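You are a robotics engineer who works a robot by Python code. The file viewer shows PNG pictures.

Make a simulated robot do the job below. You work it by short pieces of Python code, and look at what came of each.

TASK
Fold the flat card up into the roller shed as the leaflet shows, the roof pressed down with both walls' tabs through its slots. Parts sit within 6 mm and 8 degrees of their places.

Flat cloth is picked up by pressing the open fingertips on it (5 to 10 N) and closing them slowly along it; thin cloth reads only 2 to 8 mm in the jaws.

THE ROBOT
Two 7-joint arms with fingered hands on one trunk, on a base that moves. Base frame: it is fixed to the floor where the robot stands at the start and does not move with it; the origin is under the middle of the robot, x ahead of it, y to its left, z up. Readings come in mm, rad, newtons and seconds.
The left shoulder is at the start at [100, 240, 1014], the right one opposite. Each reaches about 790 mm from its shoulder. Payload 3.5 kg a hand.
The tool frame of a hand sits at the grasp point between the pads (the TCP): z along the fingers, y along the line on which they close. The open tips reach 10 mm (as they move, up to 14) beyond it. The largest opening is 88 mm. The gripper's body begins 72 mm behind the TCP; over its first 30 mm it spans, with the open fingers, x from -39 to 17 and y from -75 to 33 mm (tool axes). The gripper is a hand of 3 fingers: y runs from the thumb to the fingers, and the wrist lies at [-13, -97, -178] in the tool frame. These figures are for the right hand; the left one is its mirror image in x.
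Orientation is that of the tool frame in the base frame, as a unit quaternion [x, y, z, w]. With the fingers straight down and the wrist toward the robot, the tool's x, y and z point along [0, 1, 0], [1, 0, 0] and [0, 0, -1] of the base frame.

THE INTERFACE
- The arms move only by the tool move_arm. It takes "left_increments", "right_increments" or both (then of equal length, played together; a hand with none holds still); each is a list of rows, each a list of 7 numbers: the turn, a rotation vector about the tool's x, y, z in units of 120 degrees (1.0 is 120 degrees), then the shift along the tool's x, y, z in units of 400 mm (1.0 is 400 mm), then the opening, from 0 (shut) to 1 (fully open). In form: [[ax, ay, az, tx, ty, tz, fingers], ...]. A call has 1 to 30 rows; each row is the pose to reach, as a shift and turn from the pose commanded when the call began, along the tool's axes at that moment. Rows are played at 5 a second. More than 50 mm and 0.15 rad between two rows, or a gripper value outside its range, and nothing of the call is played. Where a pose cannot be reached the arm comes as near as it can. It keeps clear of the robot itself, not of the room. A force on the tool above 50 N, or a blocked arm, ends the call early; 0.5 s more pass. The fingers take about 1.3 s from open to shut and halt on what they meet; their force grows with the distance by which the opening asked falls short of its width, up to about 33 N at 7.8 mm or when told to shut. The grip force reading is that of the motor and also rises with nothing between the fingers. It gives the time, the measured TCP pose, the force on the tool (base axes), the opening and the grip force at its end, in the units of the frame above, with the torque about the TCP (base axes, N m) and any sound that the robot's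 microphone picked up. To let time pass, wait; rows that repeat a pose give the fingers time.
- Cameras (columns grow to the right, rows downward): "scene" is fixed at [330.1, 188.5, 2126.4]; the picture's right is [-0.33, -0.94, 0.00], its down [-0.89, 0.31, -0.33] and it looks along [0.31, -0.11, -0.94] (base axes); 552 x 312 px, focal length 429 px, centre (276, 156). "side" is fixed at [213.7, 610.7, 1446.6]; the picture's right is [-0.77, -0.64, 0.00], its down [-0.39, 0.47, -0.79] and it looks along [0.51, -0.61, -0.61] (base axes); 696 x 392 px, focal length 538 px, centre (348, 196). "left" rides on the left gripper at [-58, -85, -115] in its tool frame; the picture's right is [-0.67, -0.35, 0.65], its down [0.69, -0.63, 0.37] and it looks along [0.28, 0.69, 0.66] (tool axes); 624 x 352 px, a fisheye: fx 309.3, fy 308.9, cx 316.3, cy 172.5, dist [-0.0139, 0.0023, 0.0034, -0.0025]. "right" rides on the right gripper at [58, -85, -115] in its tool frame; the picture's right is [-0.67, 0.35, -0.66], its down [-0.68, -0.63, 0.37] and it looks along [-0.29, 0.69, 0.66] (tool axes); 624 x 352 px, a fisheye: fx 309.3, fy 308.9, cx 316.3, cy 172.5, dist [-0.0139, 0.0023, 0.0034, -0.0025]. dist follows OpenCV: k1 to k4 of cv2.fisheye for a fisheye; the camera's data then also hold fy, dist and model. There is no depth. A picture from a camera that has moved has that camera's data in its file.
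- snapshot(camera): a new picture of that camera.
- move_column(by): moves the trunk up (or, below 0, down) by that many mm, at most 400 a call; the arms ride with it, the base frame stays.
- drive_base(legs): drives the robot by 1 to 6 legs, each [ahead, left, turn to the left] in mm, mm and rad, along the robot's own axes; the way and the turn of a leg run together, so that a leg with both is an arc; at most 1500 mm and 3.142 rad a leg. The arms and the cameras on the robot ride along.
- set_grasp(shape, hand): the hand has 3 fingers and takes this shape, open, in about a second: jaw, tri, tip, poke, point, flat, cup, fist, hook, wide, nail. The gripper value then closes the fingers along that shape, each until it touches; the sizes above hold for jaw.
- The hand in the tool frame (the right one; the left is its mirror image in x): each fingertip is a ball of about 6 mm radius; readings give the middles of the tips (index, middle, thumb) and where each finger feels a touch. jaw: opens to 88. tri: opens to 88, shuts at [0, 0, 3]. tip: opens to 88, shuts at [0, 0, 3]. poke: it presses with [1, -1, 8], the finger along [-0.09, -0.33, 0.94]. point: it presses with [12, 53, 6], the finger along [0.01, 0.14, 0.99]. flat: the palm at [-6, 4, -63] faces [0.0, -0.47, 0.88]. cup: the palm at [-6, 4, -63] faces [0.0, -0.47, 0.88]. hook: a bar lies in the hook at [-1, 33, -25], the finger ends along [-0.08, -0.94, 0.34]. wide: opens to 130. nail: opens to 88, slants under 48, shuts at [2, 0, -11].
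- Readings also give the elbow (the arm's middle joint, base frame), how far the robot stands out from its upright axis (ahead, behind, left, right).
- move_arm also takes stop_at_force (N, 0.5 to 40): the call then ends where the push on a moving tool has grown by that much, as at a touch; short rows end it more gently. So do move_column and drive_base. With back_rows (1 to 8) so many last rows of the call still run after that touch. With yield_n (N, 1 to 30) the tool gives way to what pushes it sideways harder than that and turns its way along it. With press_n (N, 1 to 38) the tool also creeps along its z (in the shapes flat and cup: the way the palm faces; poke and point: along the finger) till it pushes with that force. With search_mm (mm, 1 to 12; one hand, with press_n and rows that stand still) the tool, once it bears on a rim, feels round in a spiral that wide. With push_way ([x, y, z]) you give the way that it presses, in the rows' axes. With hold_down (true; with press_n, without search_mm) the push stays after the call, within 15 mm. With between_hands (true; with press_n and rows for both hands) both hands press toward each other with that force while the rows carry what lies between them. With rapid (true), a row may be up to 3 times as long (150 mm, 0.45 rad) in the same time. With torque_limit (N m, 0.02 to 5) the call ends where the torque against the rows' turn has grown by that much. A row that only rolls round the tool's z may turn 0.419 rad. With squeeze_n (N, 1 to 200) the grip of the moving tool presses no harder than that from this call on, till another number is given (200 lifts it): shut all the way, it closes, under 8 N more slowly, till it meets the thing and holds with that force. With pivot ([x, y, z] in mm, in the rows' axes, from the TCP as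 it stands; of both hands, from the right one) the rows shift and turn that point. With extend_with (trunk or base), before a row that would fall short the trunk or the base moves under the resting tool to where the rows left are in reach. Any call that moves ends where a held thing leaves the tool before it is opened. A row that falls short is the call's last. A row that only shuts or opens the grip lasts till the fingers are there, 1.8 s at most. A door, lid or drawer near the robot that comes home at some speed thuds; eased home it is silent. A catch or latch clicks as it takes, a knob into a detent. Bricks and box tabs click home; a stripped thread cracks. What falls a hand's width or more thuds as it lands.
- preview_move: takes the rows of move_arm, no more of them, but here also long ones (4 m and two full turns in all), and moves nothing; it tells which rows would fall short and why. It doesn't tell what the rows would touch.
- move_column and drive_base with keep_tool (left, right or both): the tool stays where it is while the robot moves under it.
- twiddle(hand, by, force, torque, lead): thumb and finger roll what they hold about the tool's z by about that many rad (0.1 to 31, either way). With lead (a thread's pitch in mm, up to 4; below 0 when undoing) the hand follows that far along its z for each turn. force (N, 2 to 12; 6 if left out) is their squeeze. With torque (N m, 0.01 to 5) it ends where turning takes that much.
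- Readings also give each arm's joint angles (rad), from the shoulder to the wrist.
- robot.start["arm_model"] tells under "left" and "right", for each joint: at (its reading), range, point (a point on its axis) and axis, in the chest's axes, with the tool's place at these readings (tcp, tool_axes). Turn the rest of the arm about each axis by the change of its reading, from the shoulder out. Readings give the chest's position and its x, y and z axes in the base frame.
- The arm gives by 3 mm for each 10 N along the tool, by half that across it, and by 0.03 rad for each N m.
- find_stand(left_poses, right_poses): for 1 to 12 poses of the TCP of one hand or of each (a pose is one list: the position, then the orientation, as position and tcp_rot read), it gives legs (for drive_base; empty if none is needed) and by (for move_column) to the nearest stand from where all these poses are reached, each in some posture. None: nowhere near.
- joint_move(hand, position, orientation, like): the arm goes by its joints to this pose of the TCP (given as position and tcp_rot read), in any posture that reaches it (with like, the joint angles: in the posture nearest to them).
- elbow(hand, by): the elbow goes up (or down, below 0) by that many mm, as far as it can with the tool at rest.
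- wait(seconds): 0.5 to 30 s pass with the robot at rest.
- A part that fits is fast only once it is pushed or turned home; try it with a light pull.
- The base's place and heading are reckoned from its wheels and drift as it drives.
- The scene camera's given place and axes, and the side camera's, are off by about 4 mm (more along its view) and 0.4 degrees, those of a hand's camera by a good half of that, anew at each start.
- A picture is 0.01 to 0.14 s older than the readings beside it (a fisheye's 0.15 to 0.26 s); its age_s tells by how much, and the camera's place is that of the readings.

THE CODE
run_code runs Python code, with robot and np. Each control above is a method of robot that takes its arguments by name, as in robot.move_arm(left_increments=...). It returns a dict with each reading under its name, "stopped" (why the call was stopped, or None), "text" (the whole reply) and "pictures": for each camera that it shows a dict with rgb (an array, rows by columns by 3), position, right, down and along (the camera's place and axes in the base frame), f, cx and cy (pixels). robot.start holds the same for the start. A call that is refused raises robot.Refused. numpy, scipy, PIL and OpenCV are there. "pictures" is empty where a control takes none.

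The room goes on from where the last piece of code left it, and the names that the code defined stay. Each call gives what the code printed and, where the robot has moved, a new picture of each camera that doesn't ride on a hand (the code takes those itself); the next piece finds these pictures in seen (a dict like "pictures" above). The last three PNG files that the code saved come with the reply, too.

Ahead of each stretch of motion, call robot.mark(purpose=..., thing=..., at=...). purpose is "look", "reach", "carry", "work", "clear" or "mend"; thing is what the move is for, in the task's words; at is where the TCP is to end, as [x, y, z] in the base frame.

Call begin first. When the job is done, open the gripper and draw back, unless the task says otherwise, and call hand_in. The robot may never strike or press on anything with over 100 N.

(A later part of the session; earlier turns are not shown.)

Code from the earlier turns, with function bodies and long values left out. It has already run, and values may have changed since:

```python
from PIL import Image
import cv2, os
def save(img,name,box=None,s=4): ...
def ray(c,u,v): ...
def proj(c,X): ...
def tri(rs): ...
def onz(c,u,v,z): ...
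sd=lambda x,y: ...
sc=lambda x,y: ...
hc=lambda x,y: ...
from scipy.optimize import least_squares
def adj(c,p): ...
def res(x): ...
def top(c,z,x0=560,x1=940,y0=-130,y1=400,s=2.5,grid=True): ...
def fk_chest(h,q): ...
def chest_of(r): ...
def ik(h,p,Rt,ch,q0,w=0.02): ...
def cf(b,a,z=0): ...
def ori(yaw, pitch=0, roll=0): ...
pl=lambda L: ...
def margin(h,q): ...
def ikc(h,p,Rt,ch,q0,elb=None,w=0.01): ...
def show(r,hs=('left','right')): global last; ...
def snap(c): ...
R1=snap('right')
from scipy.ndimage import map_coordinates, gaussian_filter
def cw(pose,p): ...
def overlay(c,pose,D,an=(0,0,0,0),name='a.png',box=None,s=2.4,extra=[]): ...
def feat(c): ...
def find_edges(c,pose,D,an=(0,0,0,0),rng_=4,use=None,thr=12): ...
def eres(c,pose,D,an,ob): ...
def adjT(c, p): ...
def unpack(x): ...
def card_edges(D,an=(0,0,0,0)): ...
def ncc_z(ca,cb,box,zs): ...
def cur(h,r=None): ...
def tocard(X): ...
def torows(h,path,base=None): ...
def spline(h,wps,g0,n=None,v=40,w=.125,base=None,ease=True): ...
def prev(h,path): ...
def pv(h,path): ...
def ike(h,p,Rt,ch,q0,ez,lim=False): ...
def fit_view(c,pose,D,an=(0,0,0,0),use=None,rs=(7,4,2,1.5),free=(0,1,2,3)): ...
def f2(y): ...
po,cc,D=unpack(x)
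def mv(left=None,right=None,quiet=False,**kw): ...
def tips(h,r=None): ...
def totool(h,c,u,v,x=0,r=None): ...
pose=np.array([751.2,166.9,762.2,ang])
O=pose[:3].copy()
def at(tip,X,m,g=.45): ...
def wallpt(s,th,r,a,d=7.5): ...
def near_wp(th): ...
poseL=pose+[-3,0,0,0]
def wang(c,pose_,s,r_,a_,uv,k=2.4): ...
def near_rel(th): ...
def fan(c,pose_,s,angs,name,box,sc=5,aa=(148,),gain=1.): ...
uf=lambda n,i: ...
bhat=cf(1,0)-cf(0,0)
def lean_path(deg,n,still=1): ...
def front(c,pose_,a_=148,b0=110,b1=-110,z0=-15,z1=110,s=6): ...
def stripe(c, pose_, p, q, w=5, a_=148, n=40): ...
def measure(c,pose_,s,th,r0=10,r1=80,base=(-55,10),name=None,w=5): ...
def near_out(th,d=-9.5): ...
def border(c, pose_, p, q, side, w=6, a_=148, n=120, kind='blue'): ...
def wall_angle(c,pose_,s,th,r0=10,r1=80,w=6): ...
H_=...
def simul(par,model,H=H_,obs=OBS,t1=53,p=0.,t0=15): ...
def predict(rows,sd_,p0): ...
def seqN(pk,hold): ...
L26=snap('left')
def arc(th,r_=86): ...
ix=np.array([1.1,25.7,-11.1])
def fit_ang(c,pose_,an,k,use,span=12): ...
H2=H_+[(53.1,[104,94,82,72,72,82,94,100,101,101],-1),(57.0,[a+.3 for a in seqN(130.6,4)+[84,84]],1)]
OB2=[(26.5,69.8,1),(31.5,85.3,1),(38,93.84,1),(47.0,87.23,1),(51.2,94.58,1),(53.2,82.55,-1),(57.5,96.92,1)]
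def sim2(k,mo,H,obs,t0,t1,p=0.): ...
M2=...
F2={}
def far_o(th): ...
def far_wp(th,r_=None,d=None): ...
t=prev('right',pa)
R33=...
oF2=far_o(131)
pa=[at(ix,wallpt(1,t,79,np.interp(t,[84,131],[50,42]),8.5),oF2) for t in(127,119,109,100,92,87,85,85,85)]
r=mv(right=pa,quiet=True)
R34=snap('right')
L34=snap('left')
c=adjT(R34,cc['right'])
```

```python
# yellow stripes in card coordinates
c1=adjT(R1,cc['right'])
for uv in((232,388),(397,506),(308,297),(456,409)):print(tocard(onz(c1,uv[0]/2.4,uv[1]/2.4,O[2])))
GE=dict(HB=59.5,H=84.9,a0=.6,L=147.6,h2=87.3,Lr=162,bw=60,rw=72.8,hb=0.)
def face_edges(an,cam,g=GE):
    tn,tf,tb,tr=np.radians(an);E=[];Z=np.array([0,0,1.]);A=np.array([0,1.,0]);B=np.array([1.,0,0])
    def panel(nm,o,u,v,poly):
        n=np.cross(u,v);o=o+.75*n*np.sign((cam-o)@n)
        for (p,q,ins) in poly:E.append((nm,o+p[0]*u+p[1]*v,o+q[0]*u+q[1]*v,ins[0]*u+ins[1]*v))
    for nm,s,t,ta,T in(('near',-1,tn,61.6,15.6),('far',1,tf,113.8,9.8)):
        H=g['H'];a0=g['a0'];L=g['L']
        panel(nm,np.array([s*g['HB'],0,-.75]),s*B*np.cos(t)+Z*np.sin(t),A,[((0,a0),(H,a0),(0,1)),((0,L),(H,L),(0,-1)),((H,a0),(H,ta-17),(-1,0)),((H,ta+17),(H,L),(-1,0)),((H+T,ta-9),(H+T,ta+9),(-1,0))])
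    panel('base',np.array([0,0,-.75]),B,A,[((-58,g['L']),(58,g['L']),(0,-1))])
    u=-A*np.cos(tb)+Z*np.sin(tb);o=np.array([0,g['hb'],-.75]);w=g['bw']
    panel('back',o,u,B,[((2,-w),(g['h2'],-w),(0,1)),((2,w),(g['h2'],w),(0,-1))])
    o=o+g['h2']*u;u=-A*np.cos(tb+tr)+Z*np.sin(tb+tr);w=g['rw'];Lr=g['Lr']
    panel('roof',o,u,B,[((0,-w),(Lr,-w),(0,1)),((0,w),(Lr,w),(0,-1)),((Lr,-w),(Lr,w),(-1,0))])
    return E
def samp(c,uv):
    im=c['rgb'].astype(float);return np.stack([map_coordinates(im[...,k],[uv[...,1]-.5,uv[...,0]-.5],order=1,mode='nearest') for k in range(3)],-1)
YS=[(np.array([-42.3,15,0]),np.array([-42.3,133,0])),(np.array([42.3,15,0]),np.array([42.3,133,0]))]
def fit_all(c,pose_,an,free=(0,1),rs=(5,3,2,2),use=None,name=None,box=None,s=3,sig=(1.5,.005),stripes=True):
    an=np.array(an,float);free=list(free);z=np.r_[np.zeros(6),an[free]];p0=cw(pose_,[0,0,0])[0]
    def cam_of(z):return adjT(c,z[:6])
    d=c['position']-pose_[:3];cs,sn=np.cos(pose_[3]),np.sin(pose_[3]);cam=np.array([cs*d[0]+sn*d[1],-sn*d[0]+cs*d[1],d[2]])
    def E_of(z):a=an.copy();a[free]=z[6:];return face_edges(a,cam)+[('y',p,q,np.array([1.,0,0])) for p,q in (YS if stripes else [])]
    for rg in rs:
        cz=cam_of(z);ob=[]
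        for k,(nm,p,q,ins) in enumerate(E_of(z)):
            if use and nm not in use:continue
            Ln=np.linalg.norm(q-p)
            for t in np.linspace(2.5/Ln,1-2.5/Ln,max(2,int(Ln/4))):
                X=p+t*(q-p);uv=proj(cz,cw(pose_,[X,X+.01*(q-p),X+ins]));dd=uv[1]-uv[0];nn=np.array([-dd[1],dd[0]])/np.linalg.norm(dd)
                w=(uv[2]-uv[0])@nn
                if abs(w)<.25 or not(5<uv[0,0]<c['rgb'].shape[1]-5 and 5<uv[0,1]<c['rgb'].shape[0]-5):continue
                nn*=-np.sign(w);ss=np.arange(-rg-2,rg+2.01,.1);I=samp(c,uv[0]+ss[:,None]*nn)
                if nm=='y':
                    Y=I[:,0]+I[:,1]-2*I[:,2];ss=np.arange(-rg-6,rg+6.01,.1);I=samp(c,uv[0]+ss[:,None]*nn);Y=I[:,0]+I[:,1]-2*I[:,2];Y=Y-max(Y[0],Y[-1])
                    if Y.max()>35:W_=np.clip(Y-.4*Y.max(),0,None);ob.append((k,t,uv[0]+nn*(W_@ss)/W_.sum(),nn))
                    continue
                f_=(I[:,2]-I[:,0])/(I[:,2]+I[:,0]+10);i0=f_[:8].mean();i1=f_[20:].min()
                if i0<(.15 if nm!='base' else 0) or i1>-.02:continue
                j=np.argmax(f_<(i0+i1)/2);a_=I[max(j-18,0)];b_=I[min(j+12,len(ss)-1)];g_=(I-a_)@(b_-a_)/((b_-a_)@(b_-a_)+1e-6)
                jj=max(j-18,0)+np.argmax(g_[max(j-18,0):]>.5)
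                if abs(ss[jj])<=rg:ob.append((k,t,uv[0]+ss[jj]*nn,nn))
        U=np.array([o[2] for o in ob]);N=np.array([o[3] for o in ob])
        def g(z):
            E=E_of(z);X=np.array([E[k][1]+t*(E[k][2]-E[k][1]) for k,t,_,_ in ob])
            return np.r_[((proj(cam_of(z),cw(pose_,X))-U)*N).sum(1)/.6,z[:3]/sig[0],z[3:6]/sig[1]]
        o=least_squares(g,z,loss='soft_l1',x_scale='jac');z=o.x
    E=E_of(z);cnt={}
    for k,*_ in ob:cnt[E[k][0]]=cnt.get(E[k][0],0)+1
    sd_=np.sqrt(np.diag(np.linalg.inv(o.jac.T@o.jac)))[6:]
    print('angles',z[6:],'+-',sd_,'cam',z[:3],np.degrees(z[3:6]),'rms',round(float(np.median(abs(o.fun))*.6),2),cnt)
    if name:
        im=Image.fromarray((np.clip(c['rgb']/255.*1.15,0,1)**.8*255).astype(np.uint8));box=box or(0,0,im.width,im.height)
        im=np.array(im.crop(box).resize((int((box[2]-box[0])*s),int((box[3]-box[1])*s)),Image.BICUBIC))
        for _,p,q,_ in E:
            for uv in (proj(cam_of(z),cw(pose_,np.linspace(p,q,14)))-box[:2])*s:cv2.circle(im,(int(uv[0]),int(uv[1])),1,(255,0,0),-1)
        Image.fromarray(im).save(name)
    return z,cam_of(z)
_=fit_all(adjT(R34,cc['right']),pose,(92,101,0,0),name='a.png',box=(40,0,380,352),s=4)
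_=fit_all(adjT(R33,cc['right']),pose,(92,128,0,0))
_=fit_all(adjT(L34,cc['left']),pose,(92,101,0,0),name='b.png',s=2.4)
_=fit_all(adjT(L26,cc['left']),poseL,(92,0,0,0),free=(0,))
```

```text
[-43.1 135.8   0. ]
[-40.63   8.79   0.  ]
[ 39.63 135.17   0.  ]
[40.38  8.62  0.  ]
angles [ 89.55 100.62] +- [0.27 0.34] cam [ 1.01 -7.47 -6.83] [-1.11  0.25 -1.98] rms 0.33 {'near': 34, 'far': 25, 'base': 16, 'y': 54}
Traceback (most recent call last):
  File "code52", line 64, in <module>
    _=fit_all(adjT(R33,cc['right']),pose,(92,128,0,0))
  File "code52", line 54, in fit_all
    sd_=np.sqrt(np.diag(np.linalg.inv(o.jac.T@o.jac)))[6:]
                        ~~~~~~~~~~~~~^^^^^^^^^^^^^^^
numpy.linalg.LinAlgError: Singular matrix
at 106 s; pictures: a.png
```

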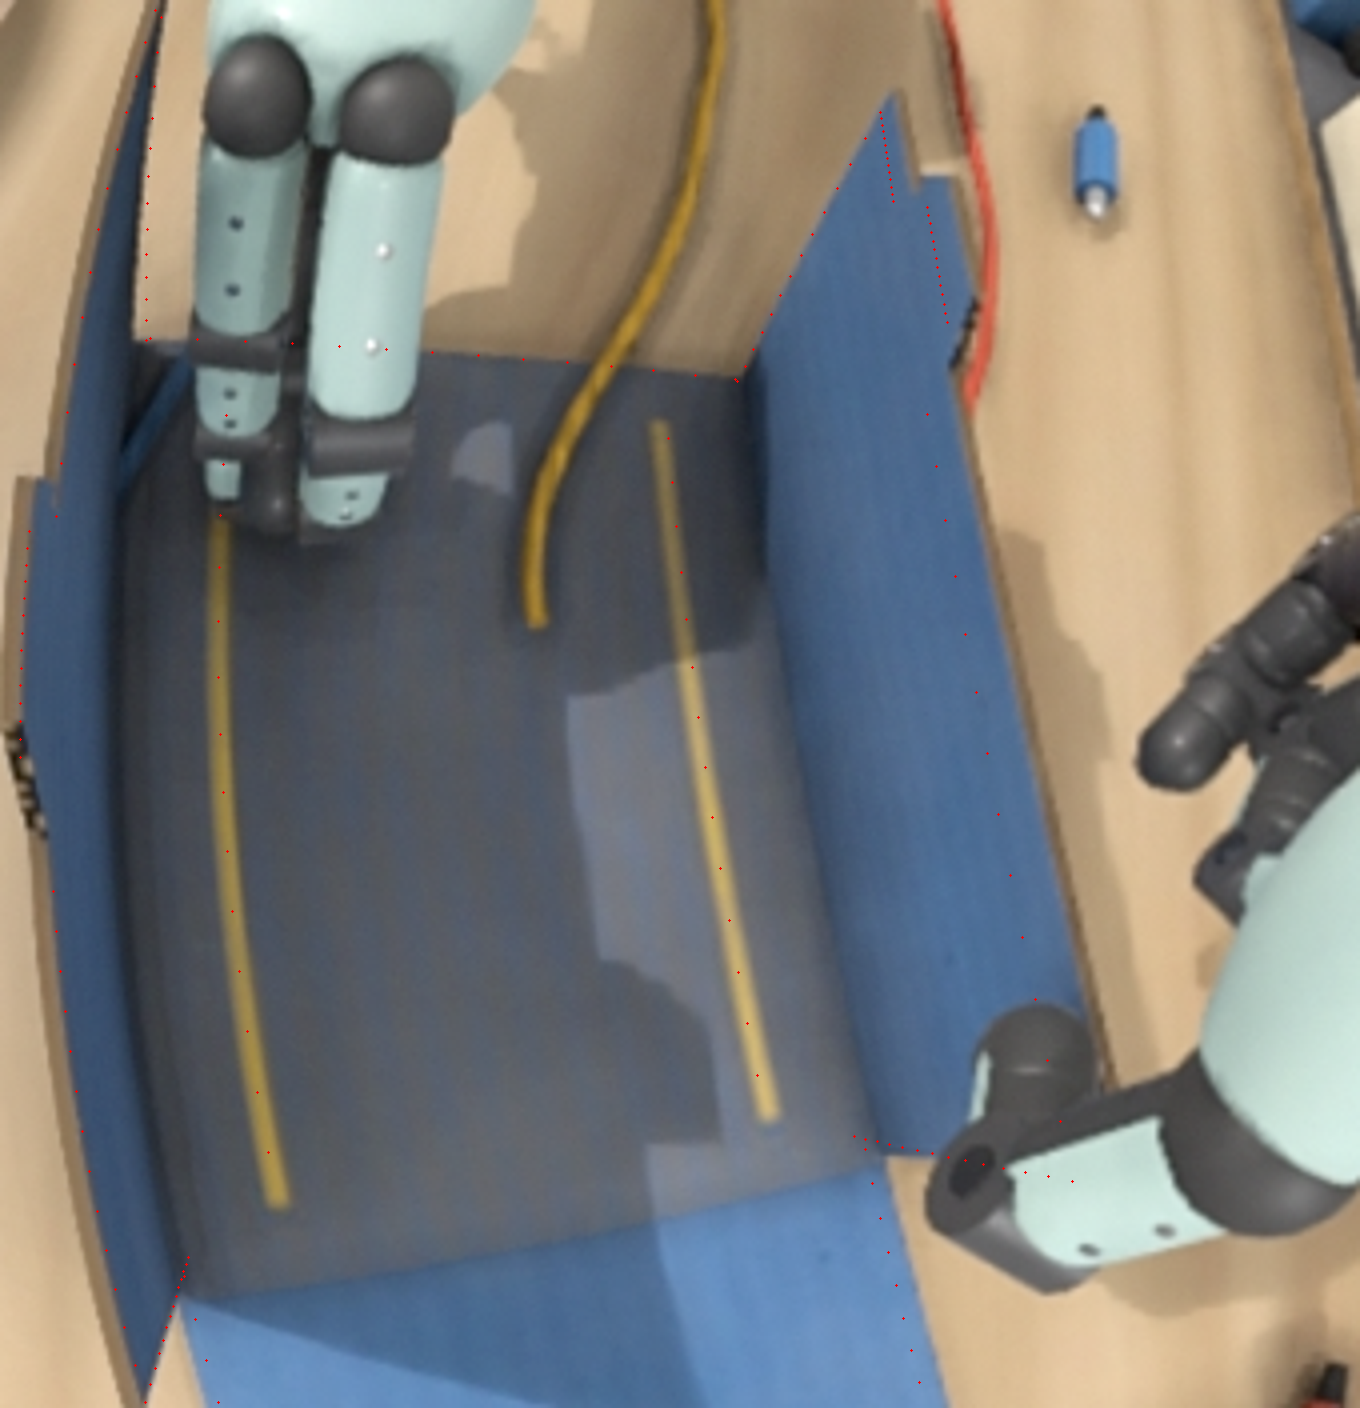

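```python
import inspect
YS=[(np.array([-40.4,12,0]),np.array([-40.4,132,0])),(np.array([40.4,12,0]),np.array([40.4,132,0]))]
def pfit(c,pose_,picks,an0,sig=(1.5,.005),verbose=True):
    # picks: list of (function(an)->card point, (u,v))
    def g(z):
        return np.r_[np.concatenate([proj(adjT(c,z[:6]),cw(pose_,fn(z[6:])))[0]-uv for fn,uv in picks])/.5,z[:3]/sig[0],z[3:6]/sig[1],(z[6:]-an0)/50]
    o=least_squares(g,np.r_[np.zeros(6),an0],x_scale='jac');sd_=np.sqrt(np.diag(np.linalg.inv(o.jac.T@o.jac)))[6:]
    if verbose:print('angles',o.x[6:],'+-',sd_,'cam',o.x[:3],np.degrees(o.x[3:6]),'res',(o.fun[:2*len(picks)]*.5).round(1))
    return o.x,adjT(c,o.x[:6])
def WP(s,r_,a_,off):
    def fn(an):t=np.radians(an[0 if s<0 else 1]);return np.array([s*(59.5+r_*np.cos(t)+off*np.sin(t)),a_,-.75+r_*np.sin(t)-off*np.cos(t)])
    return fn
FX=lambda *p:(lambda an:np.array(p,float))
zz=lambda x_,y_:np.array([40+x_/4,y_/4])
picks=[(WP(1,84.9,147.6,-.75),zz(890,95)),(FX(58.7,147.6,0),zz(741,376)),(FX(60,.3,0),zz(886,1157)),(FX(-58.7,147.6,0),zz(135,341)),(FX(-60,.3,0),zz(181,1298)),(WP(-1,84.9,.6,-.75),zz(143,1400)),(FX(40.4,135.5,0),zz(659,421)),(FX(40.4,8.7,0),zz(770,1120)),(FX(-40.4,8.7,0),zz(279,1207))]
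z_,c_=pfit(adjT(R34,cc['right']),pose,picks,np.array([92,101.]))
_=fit_all(c_,pose,(z_[6],z_[7],0,0),rs=(4,3,2),name='a.png',box=(40,0,380,352),s=4)
_=fit_all(adjT(L34,cc['left']),pose,(92,101,0,0),name='b.png',s=2.4,stripes=False)
_=fit_all(adjT(L26,cc['left']),poseL,(92,0,0,0),free=(0,))
```

```text
angles [91.5  98.91] +- [0.25 0.3 ] cam [ 0.01  1.43 -0.86] [ 0.68 -0.22 -0.  ] res [ 0.2 -1.4 -0.7  0.9 -0.3 -2.1  0.5  0.4 -1.8 -3.3  0.2  1.3 -0.3  1.3  0.5  1.3  1.5  1.2]
angles [91.81 99.24] +- [0.18 0.18] cam [-0.24 -1.56  1.14] [-0.27 -0.09 -0.38] rms 0.12 {'near': 36, 'far': 52, 'base': 17, 'back': 13, 'y': 56}
angles [91.66 98.28] +- [0.2  0.68] cam [0.27 1.86 1.08] [-0.13 -0.17 -0.1 ] rms 0.17 {'near': 21, 'far': 12, 'base': 22, 'back': 21, 'roof': 36}
angles [91.73] +- [0.15] cam [1.14 1.35 1.35] [ 0.15  0.06 -0.14] rms 0.2 {'near': 65, 'far': 7, 'base': 26, 'back': 17, 'roof': 67, 'y': 37}
at 106 s; pictures: a.png, b.png
```

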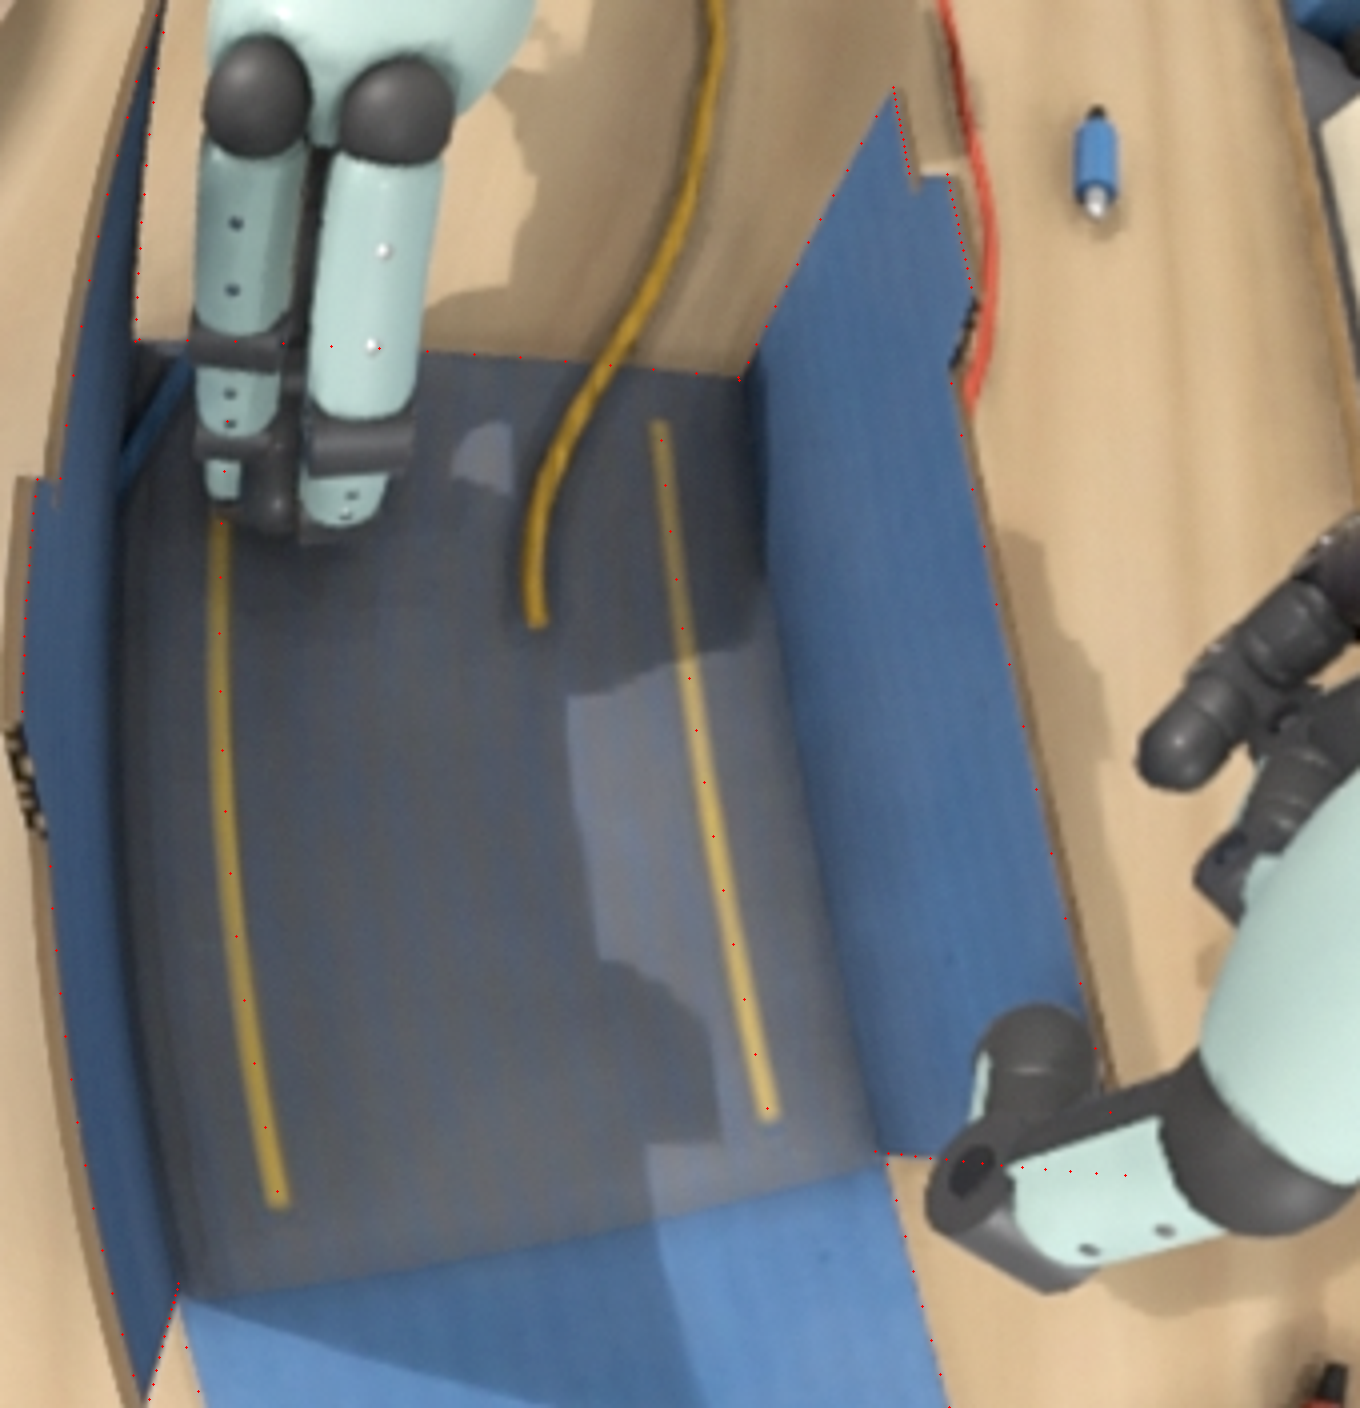

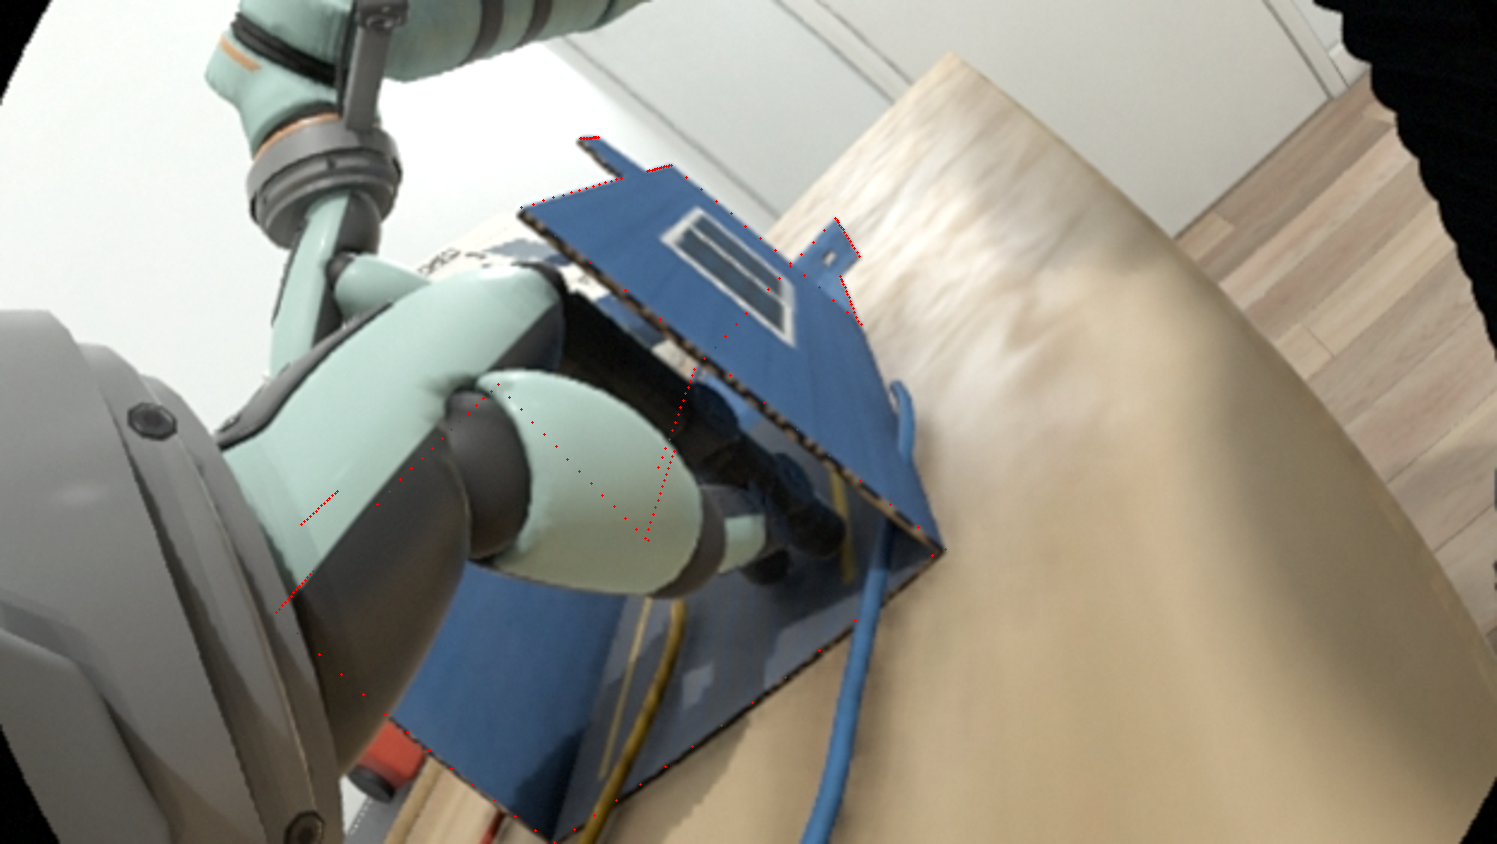

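```python
p,m=cur('right')
pa=[(p+bhat*d-[0,0,min(2,d/2)],m,.45) for d in(2,5,8,10,11,11,11)]
r=mv(right=pa,quiet=True);print(tips('right'),r.get('right_touch'))
R35=snap('right');z_,_=fit_all(adjT(R35,cc['right']),pose,(91.8,93.5,0,0),rs=(7,5,3,2),name='a.png',box=(20,0,380,352),s=3.5)
```

```text
t 109.3 stopped None
  right [813.2 208.7 826.8] F [-0.2  0.8 -0.7] T [ 0.   -0.02 -0.01] w 39.3 0.0 q [ 1.64  0.57 -1.08  1.48  1.61 -1.38  0.73] elb [ 640. -120.  984.]
[[ 86.33  49.44  72.33]
 [ 72.84  26.51 102.91]
 [ 48.68  15.65  79.2 ]] None
angles [91.98 91.74] +- [0.18 0.19] cam [ 0.74 -1.05  1.01] [ 0.14 -0.46 -0.32] rms 0.15 {'near': 58, 'far': 57, 'base': 17, 'back': 12, 'y': 56}
at 110 s; pictures: scene, side, a.png
```

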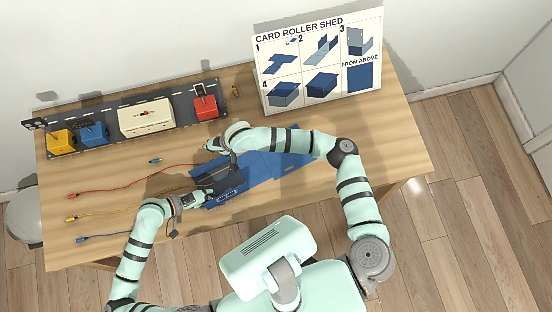

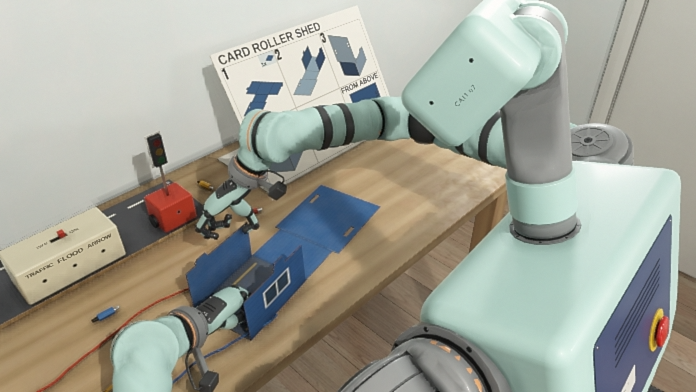

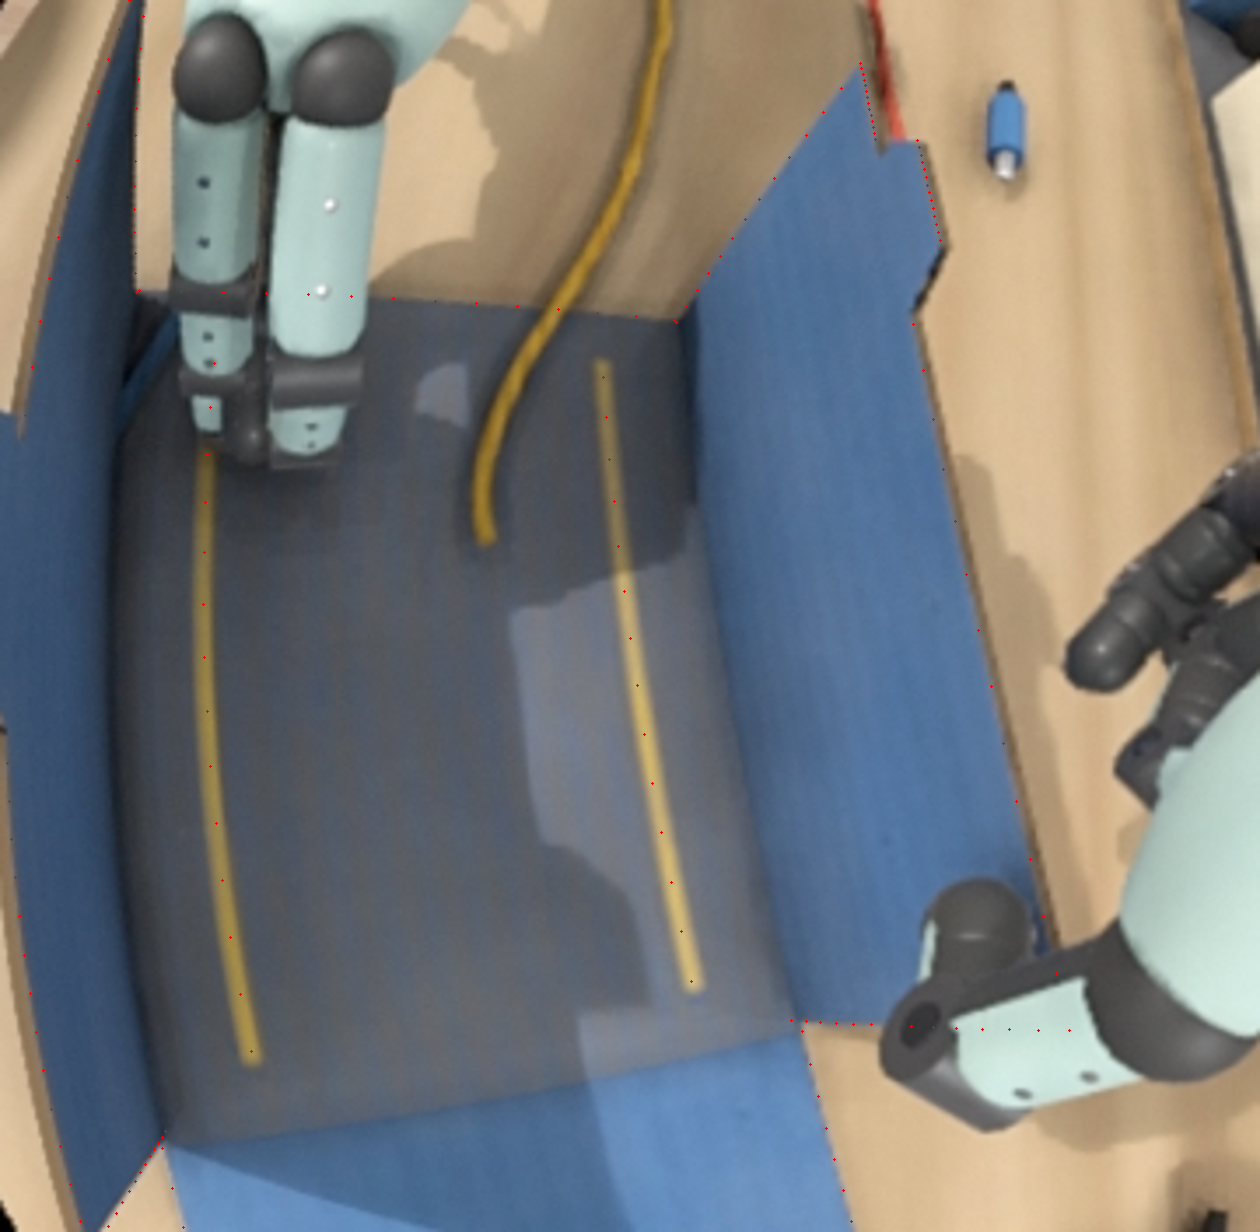

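```python
p,m=cur('right')
pa=[(p+bhat*d+[0,0,z],m,.45) for d,z in((1.0,0),(1.1,0),(1.1,0),(-2,0),(-6,4),(-8,14),(-8,22),(-8,24))]
r=mv(right=pa,quiet=True);print(tips('right'),r.get('right_touch'))
R36=snap('right');z_,_=fit_all(adjT(R36,cc['right']),pose,(91.8,91,0,0),rs=(5,3,2),name='a.png',box=(20,0,380,352),s=3.5)
def chain(tb,tr,L,b=0,d=0):
    t1=np.radians(tb);t2=np.radians(tb+tr)
    return cf(b,-87.3*np.cos(t1)-L*np.cos(t2)-d*np.sin(t2),-.75+87.3*np.sin(t1)+L*np.sin(t2)-d*np.cos(t2))
PC=np.array([1,0,-11.]);th_=np.array([.5,-26.1,-11.5]);oS=ori(90,7)
pa=[at(th_,cf(30,-60,110),ori(55,0)),at(th_,cf(0,-200,70),ori(85,5)),at(th_,cf(-10,-259,17),oS),at(th_,cf(-10,-256,5),oS),at(th_,chain(0,45,168,-10),oS),at(PC,chain(0,17,175,20),ori(90,50)),at(PC,chain(0,17,155,20),ori(90,55)),at(PC,chain(30,20,155,20),ori(90,38)),at(PC,chain(60,20,155,20),ori(90,15)),at(PC,chain(90,20,155,20),ori(90,-5)),at(PC,chain(90,45,155,20),ori(90,-15)),at(th_,chain(90,68,145,25,8),ori(90,-5)),at(th_,chain(90,90,140,25,8),ori(90,0))]
print(prev('right',pa))
q=np.array(last['right_joint angles']);ch=chest_of(last)
for p_,m_,_ in pa:
    q,e,ea,js=ikc('right',p_,m_,ch,q);print(q,round(e+ea,1),round(margin('right',q),2),js[3].round(),js[5].round())
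```

```text
t 114.1 stopped None
  right [804.5 207.5 851.4] F [-0.1 -0.5  0.3] T [ 0.    0.   -0.03] w 39.3 0.1 q [ 1.67  0.6  -1.07  1.52  1.66 -1.42  0.78] elb [ 643. -122.  999.]
[[ 77.55  49.6   96.93]
 [ 64.06  26.67 127.51]
 [ 39.9   15.81 103.8 ]] None
angles [91.76 91.09] +- [0.2 0.2] cam [-0.06 -0.5   1.05] [ 0.38 -0.17 -0.34] rms 0.12 {'near': 24, 'far': 58, 'base': 17, 'back': 15, 'y': 56}
right hand would fall short: row 7 (row 7: joint 5 at its end (1 is at the shoulder); short by 9.0 mm and 0.052 rad; another posture of the arm reaches the last pose; with extend_with the robot looks for a place from which the rows are in reach)
right fingertips at the last pose, as now bent (base frame): [[746.0, 359.0, 856.0], [759.0, 333.0, 885.0], [754.0, 309.0, 858.0]]
[ 1.51  0.8  -0.91  1.64  1.8  -1.37  0.37] 0.0 0.87 [ 618. -193.  978.] [ 771.   43. 1039.]
[ 1.18  0.96 -0.6   1.54  2.33 -1.67 -0.46] 0.0 0.53 [ 562. -262.  931.] [ 801. -115.  992.]
[ 1.    0.88 -0.39  1.39  2.38 -1.92 -0.63] 0.0 0.49 [ 538. -262.  886.] [ 808. -178.  936.]
[ 0.98  0.86 -0.39  1.38  2.35 -1.91 -0.65] 0.0 0.51 [ 537. -258.  880.] [ 808. -175.  924.]
[ 1.14  0.82 -0.29  1.54  2.45 -2.1  -0.22] 0.1 0.41 [ 570. -237.  906.] [ 800. -126. 1037.]
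[ 1.1   0.54  0.25  0.71  2.84 -2.59 -0.49] 1.7 0.02 [ 574. -185.  862.] [ 849. -267.  848.]
[ 1.08  0.48  0.31  0.71  2.84 -2.59 -0.49] 1.6 0.02 [ 572. -171.  850.] [ 847. -251.  825.]
[ 1.14  0.48  0.2   1.26  2.62 -2.37 -0.15] 0.3 0.24 [ 584. -163.  863.] [ 839. -178.  996.]
[ 1.41  0.46 -0.1   1.41  2.4  -2.31  0.14] 0.0 0.46 [ 627. -124.  930.] [ 817.  -33. 1126.]
[ 1.7   0.24 -0.38  1.23  2.2  -2.35  0.31] 0.0 0.51 [643. -29. 992.] [ 789.  144. 1169.]
[ 1.79  0.1  -0.52  1.05  2.04 -2.29  0.27] 0.0 0.5 [ 632.   24. 1006.] [ 775.  231. 1145.]
[ 1.72  0.09 -0.66  1.03  1.91 -1.85 -0.  ] 0.0 0.49 [629.  23. 982.] [ 777.  247. 1082.]
[ 1.6   0.1  -0.72  1.07  1.84 -1.65 -0.14] 0.0 0.5 [624.  11. 946.] [ 778.  241. 1023.]
at 117 s; pictures: scene, side, a.png
```

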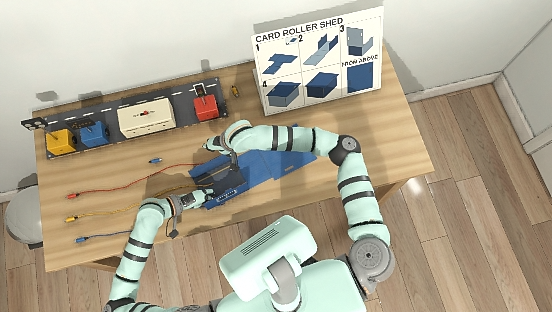

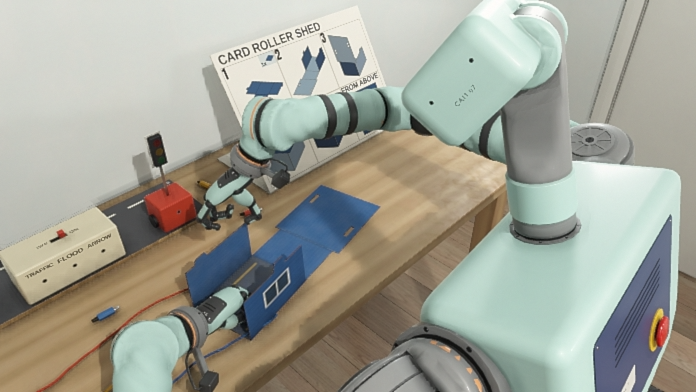

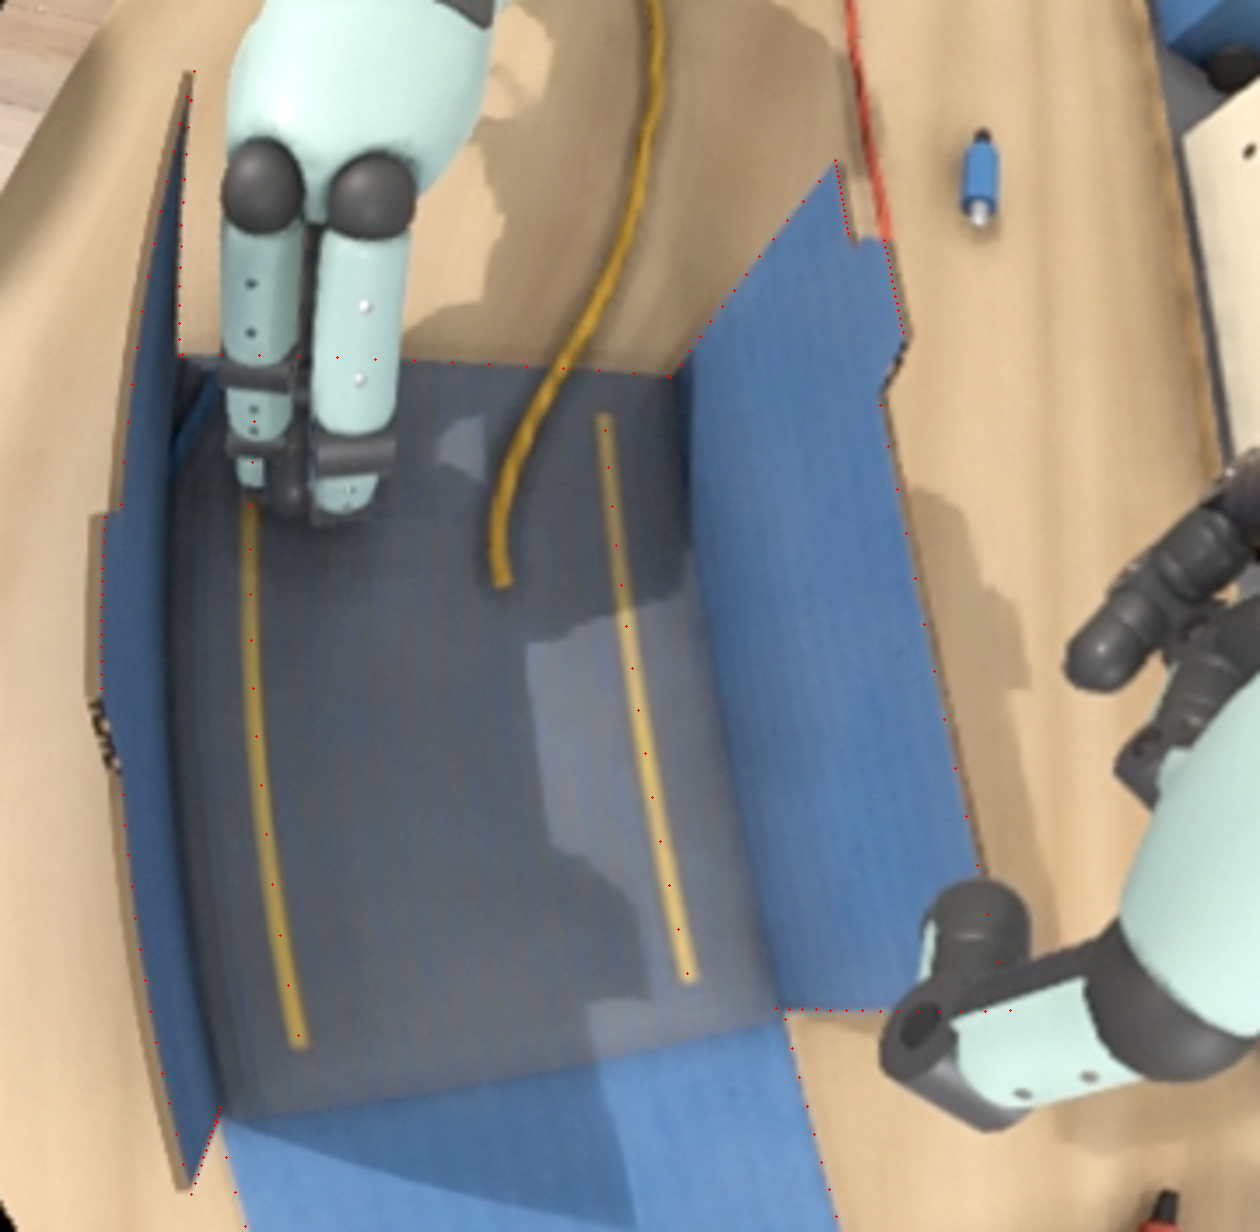

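```python
pa=spline('right',[at(th_,cf(36,-30,116),ori(52,-2)),at(th_,cf(5,-190,75),ori(82,5)),at(th_,cf(-10,-259,15),oS)],.45)
t=prev('right',pa);print(len(pa),t)
if t.startswith('every'):
    robot.mark(purpose='reach',thing='roof of the card',at=list(map(float,pa[-1][0])))
    r=mv(right=pa+[pa[-1]]);print(tips('right'))
    R37=snap('right');z_,c37=fit_all(adjT(R37,cc['right']),pose,(91.8,91,0,0),rs=(5,3,2),name='a.png',s=2.4)
    overlay(c37,pose,D,(91.8,91,0,0),name='b.png')
```

```text
11 every row is in reach
right fingertips at the last pose, as now bent (base frame): [[774.0, -40.0, 782.0], [788.0, -70.0, 807.0], [782.0, -91.0, 778.0]]
t 122.0 stopped None
  left [699.6 280.7 768.8] F [ 0.   2.6 15.4] T [-0.03 -0.11  0.03] w 0.1 5.1 q [ 0.58  0.9  -0.33  1.95  2.11 -1.1  -0.63] elb [448. 614. 833.]
  right [779.5 -64.5 768.7] F [ 0.5 -0.5  0.3] T [ 0.01 -0.01  0.03] w 39.3 0.2 q [ 1.09  1.03 -0.64  1.4   2.48 -1.7  -0.78] elb [ 538. -284.  926.]
[[  -8.68 -209.55   19.57]
 [  -0.59 -240.88   43.99]
 [  -8.63 -260.44   15.41]]
Traceback (most recent call last):
  File "code56", line 7, in <module>
    R37=snap('right');z_,c37=fit_all(adjT(R37,cc['right']),pose,(91.8,91,0,0),rs=(5,3,2),name='a.png',s=2.4)
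                             ~~~~~~~^^^^^^^^^^^^^^^^^^^^^^^^^^^^^^^^^^^^^^^^^^^^^^^^^^^^^^^^^^^^^^^^^^^^^^^^
  File "code52", line 54, in fit_all
    sd_=np.sqrt(np.diag(np.linalg.inv(o.jac.T@o.jac)))[6:]
                        ~~~~~~~~~~~~~^^^^^^^^^^^^^^^
numpy.linalg.LinAlgError: Singular matrix
at 123 s; pictures: scene, side
```

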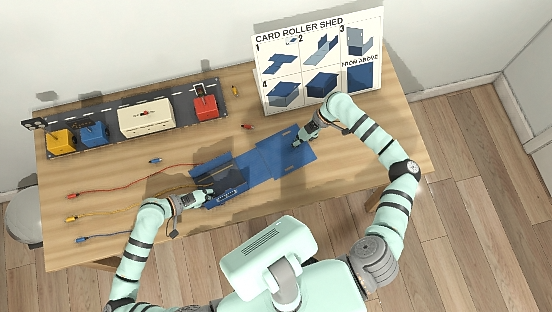

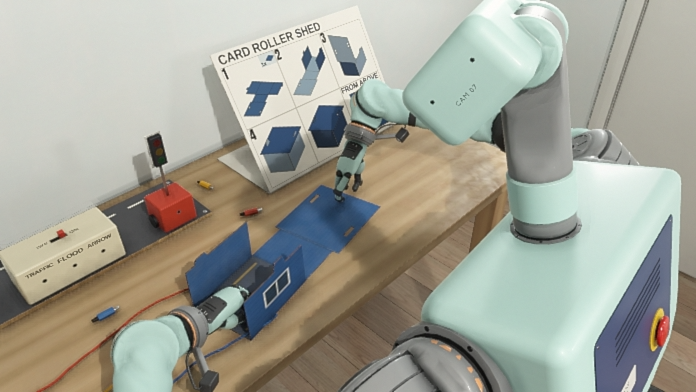

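```python
c=adjT(R37,cc['right']);overlay(c,pose,D,(91.8,91,0,0),name='a.png')
p37,n_,e_=fit_view(c,pose,D,(91.8,91,0,0),use=lambda n,i:n in('roof','back'),rs=(5,3,2));print(p37,n_,e_)
def prof(c,pose_,a0,a1,b0,b1):
    bs=np.arange(b0,b1,.05);As=np.linspace(a0,a1,15);Bg,Ag=np.meshgrid(bs,As)
    I=samp(c,proj(c,cw(pose_,np.stack([Bg.ravel(),Ag.ravel(),np.zeros(Bg.size)],1))).reshape(*Bg.shape,2)).mean(0);Y=I[:,0]
    h=(np.percentile(Y,95)+np.percentile(Y,5))/2;return bs[1:][np.diff((Y>h).astype(int))!=0].round(2)
print('near',prof(c,p37,-158,-141,-82,-45));print('far',prof(c,p37,-210,-193,45,82))
c1=adjT(R1,cc['right']);print('R1 near',prof(c1,pose,-158,-141,-82,-45),'far',prof(c1,pose,-210,-193,45,82))
def topc(c,pose_,b0,b1,a0,a1,s=6):
    Bg,Ag=np.meshgrid(np.arange(b1,b0,-1/s),np.arange(a1,a0,-1/s),indexing='ij')
    return samp(c,proj(c,cw(pose_,np.stack([Bg.ravel(),Ag.ravel(),np.zeros(Bg.size)],1))).reshape(*Bg.shape,2)).astype(np.uint8)
Image.fromarray(topc(c,p37,-90,90,-270,-60)).save('b.png')
```

```text
[752.54 165.2  761.56   0.15] 72 0.13174984896082953
near [-73.4 -61.4 -54.8]
far [53.25 79.15]
R1 near [-74.  -61.4 -55.8] far [53.25 59.3  72.3 ]
at 123 s; pictures: a.png, b.png
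```

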